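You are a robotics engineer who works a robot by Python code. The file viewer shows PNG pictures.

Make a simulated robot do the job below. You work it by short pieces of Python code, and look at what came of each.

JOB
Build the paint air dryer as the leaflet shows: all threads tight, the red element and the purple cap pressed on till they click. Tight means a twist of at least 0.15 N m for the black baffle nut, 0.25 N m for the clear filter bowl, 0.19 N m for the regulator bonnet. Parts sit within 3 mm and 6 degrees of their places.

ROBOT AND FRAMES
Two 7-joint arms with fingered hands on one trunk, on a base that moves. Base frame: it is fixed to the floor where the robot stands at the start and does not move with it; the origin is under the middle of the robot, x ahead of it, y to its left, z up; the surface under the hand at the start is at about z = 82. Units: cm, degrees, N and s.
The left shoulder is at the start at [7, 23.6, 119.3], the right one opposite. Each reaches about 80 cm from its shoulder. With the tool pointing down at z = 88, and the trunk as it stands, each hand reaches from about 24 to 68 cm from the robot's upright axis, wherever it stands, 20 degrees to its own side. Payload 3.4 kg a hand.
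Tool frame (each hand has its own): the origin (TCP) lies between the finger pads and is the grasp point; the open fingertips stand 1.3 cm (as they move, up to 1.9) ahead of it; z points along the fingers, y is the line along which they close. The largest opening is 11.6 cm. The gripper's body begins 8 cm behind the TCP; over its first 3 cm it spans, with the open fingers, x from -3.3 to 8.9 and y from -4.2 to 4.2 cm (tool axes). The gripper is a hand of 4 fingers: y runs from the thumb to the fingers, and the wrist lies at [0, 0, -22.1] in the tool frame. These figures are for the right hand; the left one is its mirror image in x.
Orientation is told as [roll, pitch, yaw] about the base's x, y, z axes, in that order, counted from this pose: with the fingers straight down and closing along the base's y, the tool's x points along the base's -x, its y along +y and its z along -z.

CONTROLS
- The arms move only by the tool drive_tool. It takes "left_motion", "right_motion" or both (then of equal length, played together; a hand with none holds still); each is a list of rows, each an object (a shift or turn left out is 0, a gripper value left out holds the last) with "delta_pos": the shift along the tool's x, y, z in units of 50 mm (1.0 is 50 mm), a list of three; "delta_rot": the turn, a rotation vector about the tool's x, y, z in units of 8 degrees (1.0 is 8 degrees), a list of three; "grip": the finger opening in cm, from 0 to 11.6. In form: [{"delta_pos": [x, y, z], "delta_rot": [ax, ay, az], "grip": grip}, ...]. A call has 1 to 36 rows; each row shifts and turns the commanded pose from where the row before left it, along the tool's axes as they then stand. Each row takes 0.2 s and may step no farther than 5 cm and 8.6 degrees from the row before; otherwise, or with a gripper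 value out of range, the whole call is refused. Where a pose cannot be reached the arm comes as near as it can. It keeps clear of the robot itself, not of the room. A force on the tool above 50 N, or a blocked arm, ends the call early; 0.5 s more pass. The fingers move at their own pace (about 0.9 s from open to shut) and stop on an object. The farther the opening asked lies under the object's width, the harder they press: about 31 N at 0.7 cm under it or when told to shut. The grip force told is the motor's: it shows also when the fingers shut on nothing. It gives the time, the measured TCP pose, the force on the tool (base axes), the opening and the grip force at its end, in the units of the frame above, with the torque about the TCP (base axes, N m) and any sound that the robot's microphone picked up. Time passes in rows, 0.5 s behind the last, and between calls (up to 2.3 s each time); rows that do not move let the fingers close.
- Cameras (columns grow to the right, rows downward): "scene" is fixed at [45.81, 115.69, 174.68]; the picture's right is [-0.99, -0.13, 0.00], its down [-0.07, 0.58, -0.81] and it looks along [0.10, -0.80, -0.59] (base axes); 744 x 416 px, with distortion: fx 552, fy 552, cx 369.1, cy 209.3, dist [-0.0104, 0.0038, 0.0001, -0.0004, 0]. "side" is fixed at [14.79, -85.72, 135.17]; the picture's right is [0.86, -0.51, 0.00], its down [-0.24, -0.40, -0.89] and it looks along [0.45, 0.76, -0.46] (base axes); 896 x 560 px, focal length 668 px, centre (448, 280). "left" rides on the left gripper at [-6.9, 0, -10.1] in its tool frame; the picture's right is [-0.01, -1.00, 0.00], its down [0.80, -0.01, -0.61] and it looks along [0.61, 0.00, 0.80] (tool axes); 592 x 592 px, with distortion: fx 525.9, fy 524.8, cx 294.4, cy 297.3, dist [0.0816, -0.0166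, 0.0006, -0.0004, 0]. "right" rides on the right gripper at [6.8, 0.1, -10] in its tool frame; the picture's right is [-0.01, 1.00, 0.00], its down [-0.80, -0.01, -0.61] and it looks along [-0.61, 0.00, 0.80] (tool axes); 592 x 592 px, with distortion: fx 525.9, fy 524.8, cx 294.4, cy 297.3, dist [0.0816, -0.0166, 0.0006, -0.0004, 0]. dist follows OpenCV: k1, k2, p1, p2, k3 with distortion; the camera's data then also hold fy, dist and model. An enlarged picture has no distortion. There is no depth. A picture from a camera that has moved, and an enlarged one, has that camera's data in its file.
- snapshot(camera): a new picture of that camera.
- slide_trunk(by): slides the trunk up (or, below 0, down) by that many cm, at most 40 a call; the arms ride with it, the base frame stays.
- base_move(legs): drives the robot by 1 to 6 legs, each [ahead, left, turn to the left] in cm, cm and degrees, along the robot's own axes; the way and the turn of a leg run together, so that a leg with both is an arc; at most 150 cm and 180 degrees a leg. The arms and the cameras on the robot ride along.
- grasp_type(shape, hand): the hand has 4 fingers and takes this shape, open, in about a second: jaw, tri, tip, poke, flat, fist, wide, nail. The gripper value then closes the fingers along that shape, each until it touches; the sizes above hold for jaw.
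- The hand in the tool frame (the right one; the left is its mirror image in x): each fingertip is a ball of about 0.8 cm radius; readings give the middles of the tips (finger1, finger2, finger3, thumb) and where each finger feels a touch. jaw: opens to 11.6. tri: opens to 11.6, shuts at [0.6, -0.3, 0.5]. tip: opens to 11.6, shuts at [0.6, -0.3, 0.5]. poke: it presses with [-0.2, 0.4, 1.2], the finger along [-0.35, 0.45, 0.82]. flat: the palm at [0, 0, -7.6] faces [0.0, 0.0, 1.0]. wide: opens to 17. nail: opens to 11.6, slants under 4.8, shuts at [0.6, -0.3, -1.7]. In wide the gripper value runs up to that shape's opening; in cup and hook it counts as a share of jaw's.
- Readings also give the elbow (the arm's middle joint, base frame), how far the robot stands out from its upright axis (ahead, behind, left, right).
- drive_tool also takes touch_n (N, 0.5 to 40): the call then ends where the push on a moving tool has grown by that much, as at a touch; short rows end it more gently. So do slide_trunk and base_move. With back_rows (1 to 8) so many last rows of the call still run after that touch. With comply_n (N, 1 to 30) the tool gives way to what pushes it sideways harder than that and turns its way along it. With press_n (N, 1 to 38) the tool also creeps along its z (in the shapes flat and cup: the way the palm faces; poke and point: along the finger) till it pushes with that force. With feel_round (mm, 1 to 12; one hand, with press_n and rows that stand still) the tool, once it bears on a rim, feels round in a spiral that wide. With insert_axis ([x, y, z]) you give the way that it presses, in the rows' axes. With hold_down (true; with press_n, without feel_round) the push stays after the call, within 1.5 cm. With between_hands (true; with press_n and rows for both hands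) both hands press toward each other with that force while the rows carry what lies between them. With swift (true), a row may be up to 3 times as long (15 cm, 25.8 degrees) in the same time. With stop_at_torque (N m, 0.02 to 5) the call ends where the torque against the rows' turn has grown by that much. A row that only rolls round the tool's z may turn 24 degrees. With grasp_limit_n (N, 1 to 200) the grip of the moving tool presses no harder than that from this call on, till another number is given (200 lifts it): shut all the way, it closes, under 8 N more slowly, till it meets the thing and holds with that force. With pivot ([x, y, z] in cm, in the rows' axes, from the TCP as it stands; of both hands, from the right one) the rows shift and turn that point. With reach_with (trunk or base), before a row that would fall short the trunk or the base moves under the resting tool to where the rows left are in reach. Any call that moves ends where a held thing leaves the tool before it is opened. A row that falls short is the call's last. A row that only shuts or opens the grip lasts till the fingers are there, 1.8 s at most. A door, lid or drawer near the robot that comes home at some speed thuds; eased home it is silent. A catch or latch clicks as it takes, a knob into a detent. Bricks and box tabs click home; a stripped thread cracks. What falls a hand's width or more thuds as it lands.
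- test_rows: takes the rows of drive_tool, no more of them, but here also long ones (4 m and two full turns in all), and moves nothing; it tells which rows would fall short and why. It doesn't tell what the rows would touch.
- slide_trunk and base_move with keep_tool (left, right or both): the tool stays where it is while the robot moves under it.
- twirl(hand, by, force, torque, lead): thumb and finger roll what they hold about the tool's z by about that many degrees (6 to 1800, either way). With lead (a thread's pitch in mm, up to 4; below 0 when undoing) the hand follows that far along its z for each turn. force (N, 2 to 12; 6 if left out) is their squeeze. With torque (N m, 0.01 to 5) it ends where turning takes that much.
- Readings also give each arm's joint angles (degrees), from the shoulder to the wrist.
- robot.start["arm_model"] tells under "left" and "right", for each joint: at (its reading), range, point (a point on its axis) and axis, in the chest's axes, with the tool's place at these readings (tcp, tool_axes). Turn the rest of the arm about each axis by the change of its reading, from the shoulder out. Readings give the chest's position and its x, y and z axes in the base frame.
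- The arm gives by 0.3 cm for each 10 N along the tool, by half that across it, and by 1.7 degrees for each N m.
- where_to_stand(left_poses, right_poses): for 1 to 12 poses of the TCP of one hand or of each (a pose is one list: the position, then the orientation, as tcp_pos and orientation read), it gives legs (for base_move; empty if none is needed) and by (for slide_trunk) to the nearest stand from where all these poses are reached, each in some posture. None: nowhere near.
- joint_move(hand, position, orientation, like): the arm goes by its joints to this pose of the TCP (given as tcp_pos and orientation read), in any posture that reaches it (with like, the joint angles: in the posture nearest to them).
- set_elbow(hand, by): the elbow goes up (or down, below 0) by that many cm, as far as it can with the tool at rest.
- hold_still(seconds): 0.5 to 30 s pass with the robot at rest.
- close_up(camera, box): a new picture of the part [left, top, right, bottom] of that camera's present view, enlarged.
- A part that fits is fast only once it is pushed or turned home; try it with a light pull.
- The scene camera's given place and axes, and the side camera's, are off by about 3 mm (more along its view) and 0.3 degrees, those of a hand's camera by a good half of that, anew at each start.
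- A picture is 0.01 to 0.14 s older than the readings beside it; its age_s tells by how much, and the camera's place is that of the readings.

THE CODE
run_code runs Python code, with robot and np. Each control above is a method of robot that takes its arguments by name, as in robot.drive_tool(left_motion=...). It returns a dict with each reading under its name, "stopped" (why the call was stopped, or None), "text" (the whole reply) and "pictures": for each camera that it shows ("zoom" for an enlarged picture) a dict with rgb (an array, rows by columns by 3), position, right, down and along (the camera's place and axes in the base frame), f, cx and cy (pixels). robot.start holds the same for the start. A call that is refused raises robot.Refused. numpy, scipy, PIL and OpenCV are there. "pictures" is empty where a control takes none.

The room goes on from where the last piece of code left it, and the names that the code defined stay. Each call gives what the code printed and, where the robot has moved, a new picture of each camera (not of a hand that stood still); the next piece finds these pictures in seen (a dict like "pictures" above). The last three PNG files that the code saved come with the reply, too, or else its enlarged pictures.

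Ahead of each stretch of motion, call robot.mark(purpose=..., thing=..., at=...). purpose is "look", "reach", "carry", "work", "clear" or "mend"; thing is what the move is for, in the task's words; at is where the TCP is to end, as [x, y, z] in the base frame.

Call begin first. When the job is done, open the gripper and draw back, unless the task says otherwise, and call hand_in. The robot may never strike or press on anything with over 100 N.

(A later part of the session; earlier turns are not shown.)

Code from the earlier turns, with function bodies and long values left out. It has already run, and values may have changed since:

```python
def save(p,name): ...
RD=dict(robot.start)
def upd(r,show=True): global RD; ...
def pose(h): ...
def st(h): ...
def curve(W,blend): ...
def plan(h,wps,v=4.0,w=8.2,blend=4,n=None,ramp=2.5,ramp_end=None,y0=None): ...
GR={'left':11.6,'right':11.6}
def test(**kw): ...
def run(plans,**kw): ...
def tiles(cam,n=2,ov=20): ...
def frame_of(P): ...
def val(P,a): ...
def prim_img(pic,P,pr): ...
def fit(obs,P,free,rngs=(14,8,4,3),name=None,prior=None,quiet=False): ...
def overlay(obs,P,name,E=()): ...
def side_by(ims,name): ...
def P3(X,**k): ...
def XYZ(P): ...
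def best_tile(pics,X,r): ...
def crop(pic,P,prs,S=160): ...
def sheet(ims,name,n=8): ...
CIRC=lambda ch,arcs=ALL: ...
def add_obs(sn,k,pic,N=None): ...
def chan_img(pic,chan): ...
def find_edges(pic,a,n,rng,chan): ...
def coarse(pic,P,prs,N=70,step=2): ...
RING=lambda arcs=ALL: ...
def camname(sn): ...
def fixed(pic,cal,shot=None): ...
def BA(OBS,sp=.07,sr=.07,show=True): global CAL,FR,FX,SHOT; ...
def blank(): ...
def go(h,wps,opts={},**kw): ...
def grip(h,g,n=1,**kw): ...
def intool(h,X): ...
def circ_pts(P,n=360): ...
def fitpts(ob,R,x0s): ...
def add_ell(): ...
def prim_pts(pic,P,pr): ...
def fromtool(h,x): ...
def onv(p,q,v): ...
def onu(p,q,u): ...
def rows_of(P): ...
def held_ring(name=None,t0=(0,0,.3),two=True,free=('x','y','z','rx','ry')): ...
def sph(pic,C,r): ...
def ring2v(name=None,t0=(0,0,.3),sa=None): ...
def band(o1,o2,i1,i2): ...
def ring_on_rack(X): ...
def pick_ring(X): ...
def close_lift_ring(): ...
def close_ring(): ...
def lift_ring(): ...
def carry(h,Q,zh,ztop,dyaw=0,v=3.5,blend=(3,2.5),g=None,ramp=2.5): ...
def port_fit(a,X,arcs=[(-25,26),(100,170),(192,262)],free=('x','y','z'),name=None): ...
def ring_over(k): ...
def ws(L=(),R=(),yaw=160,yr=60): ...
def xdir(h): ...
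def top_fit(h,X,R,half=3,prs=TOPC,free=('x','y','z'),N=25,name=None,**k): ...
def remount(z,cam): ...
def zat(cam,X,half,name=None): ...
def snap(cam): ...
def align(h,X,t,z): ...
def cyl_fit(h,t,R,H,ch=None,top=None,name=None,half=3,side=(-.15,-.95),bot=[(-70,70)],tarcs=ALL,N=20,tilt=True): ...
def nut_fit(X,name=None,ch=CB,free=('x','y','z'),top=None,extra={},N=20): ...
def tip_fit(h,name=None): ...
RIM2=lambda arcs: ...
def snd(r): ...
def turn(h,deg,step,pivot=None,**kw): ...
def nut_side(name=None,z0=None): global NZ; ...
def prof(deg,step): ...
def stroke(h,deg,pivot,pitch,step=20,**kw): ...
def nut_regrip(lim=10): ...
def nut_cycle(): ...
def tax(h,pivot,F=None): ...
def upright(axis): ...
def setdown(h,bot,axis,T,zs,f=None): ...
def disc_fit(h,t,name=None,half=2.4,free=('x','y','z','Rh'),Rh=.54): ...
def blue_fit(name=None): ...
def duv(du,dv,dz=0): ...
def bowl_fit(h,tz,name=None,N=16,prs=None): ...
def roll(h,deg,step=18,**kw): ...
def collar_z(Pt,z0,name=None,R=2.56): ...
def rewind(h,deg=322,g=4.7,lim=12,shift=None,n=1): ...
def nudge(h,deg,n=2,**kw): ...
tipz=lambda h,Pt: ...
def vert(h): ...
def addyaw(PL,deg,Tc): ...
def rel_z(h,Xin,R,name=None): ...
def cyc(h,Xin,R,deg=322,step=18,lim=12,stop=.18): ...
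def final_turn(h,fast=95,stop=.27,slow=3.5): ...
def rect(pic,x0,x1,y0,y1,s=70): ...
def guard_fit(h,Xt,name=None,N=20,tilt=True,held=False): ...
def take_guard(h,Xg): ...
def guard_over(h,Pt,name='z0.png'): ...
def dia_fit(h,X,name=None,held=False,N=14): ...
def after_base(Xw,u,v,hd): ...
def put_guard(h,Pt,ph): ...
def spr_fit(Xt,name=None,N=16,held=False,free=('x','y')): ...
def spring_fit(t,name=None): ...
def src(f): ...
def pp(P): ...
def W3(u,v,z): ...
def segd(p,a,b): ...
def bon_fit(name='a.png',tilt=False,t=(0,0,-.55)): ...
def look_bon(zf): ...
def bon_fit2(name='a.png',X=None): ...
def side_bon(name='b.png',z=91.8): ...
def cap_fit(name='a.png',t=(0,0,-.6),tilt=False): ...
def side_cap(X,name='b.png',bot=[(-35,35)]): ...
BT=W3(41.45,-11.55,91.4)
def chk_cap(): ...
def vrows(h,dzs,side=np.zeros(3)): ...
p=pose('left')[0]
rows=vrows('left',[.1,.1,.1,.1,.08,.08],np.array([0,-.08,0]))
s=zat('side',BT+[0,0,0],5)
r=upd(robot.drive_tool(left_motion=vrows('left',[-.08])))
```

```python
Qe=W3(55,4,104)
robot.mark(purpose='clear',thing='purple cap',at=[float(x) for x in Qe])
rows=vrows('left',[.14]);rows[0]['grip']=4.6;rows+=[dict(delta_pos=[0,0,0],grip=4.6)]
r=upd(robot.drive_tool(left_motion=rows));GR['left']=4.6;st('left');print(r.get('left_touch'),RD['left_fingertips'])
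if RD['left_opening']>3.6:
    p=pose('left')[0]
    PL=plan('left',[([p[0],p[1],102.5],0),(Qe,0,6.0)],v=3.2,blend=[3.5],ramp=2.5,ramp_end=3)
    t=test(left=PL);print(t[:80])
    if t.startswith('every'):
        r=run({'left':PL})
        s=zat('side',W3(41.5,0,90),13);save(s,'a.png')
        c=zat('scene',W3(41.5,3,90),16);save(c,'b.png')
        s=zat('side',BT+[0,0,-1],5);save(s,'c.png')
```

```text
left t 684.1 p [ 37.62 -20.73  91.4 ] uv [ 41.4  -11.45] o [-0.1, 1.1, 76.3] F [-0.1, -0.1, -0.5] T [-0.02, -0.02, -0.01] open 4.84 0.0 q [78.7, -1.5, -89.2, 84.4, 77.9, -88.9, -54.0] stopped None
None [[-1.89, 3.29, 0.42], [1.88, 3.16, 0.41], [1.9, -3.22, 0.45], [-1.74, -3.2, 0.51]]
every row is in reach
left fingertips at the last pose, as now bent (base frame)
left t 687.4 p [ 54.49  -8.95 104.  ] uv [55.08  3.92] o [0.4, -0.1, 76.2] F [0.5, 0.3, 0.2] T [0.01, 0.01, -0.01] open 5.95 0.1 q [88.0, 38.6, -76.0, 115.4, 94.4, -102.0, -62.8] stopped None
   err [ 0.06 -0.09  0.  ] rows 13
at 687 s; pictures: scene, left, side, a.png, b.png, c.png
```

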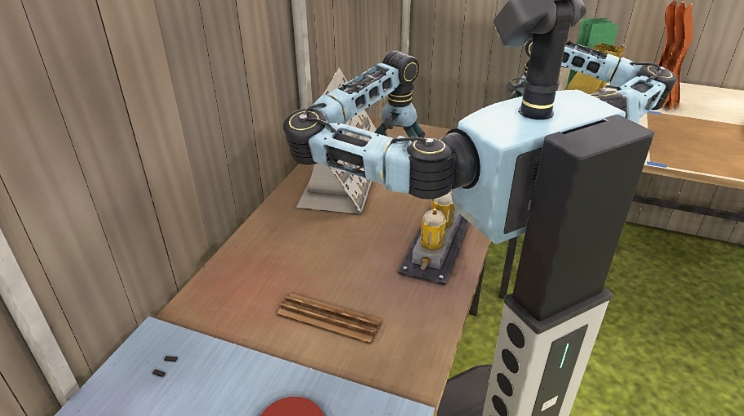

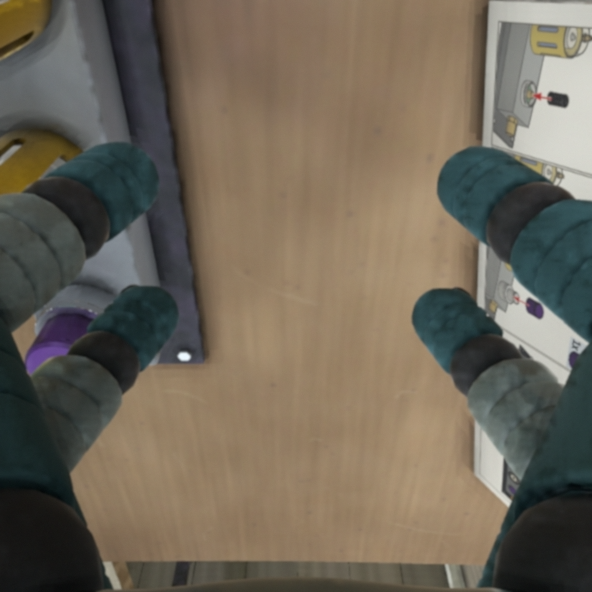

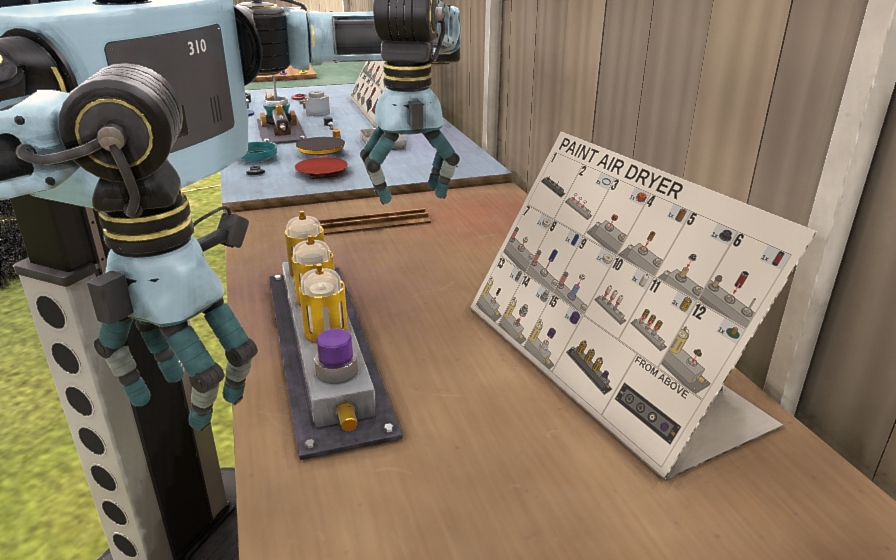

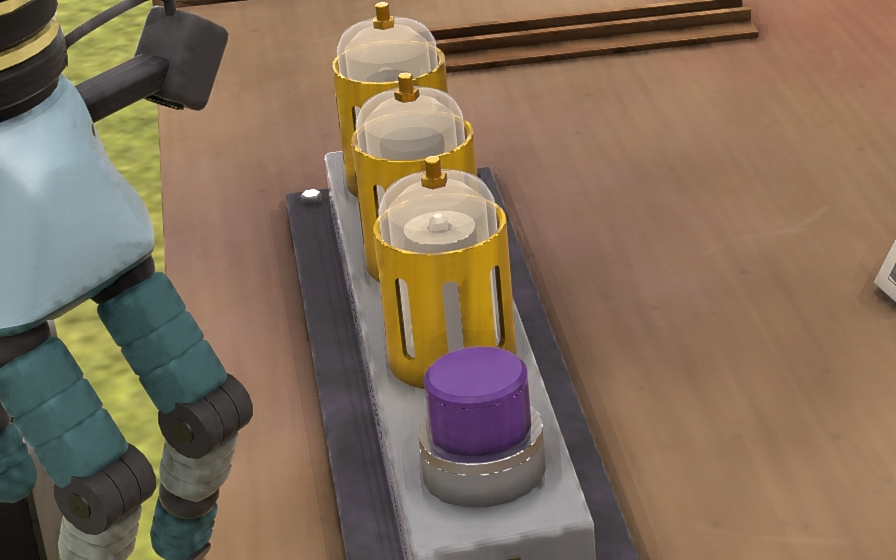

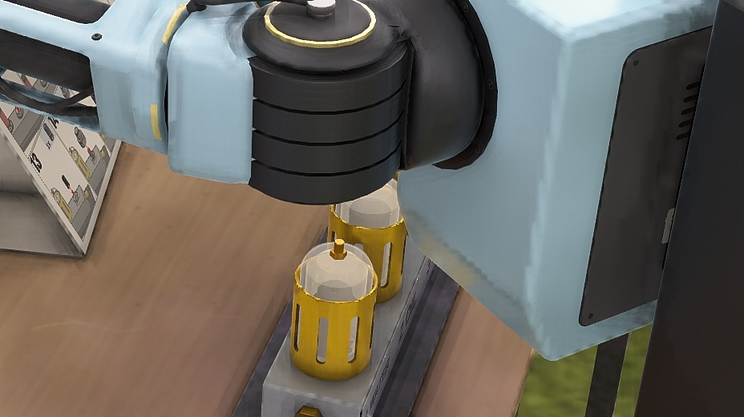

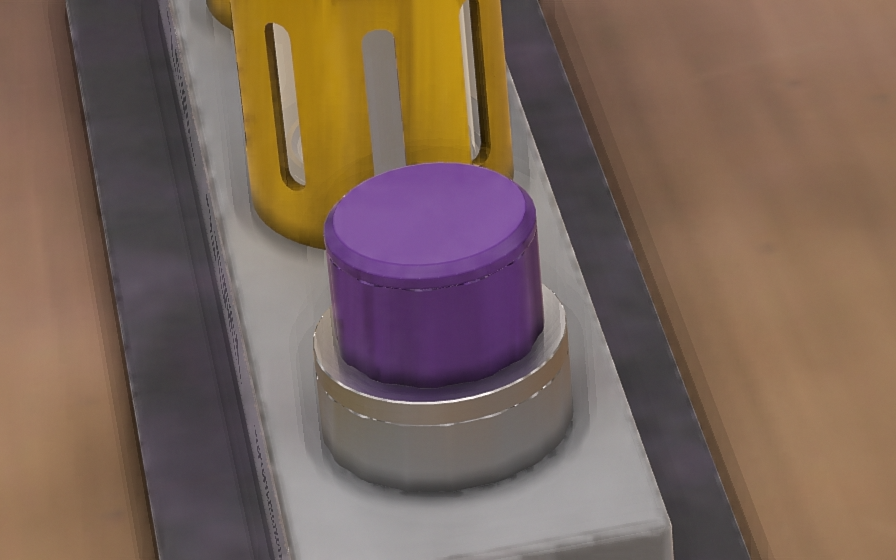

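```python
r=robot.close_up(camera='side',box=[545,310,705,470]); save(r['pictures']['zoom'],'a.png')
r=robot.close_up(camera='side',box=[470,125,830,400]); save(r['pictures']['zoom'],'b.png')
r=robot.close_up(camera='scene',box=[150,130,520,400]); save(r['pictures']['zoom'],'c.png')
```

```text
at 687 s; pictures: a.png, b.png, c.png
```

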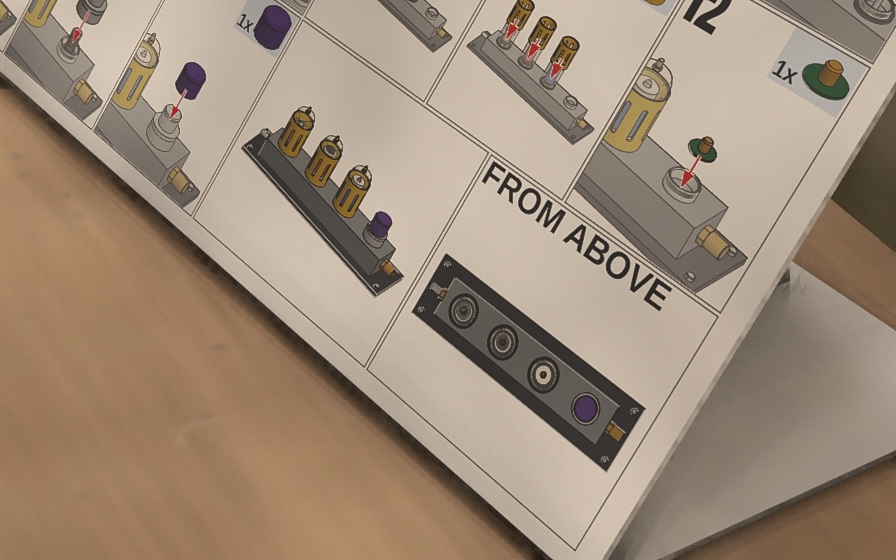

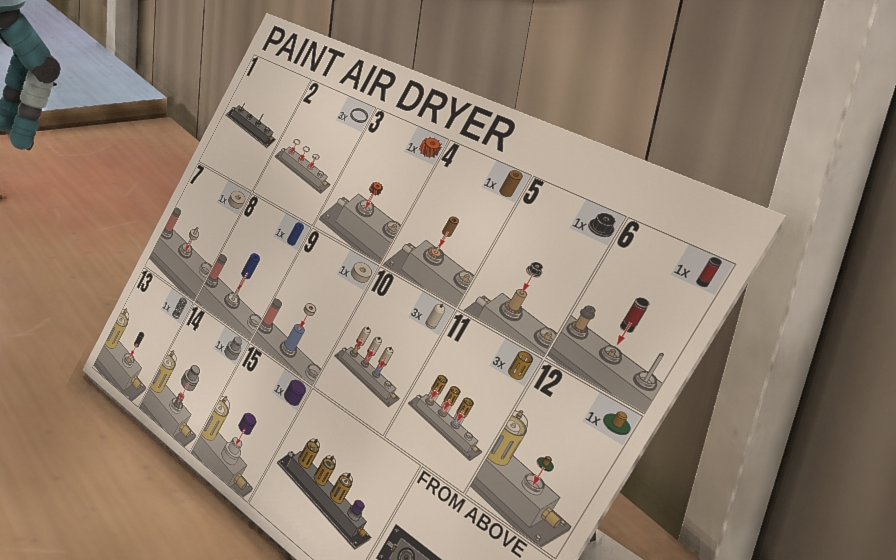

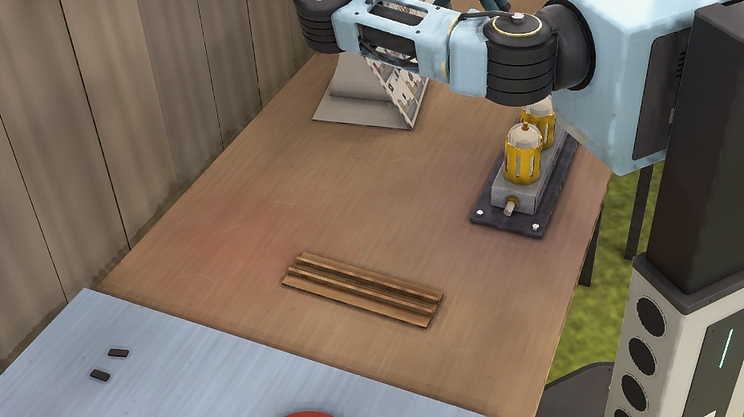

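Request:
hand_in()

```text
Handed in.
```

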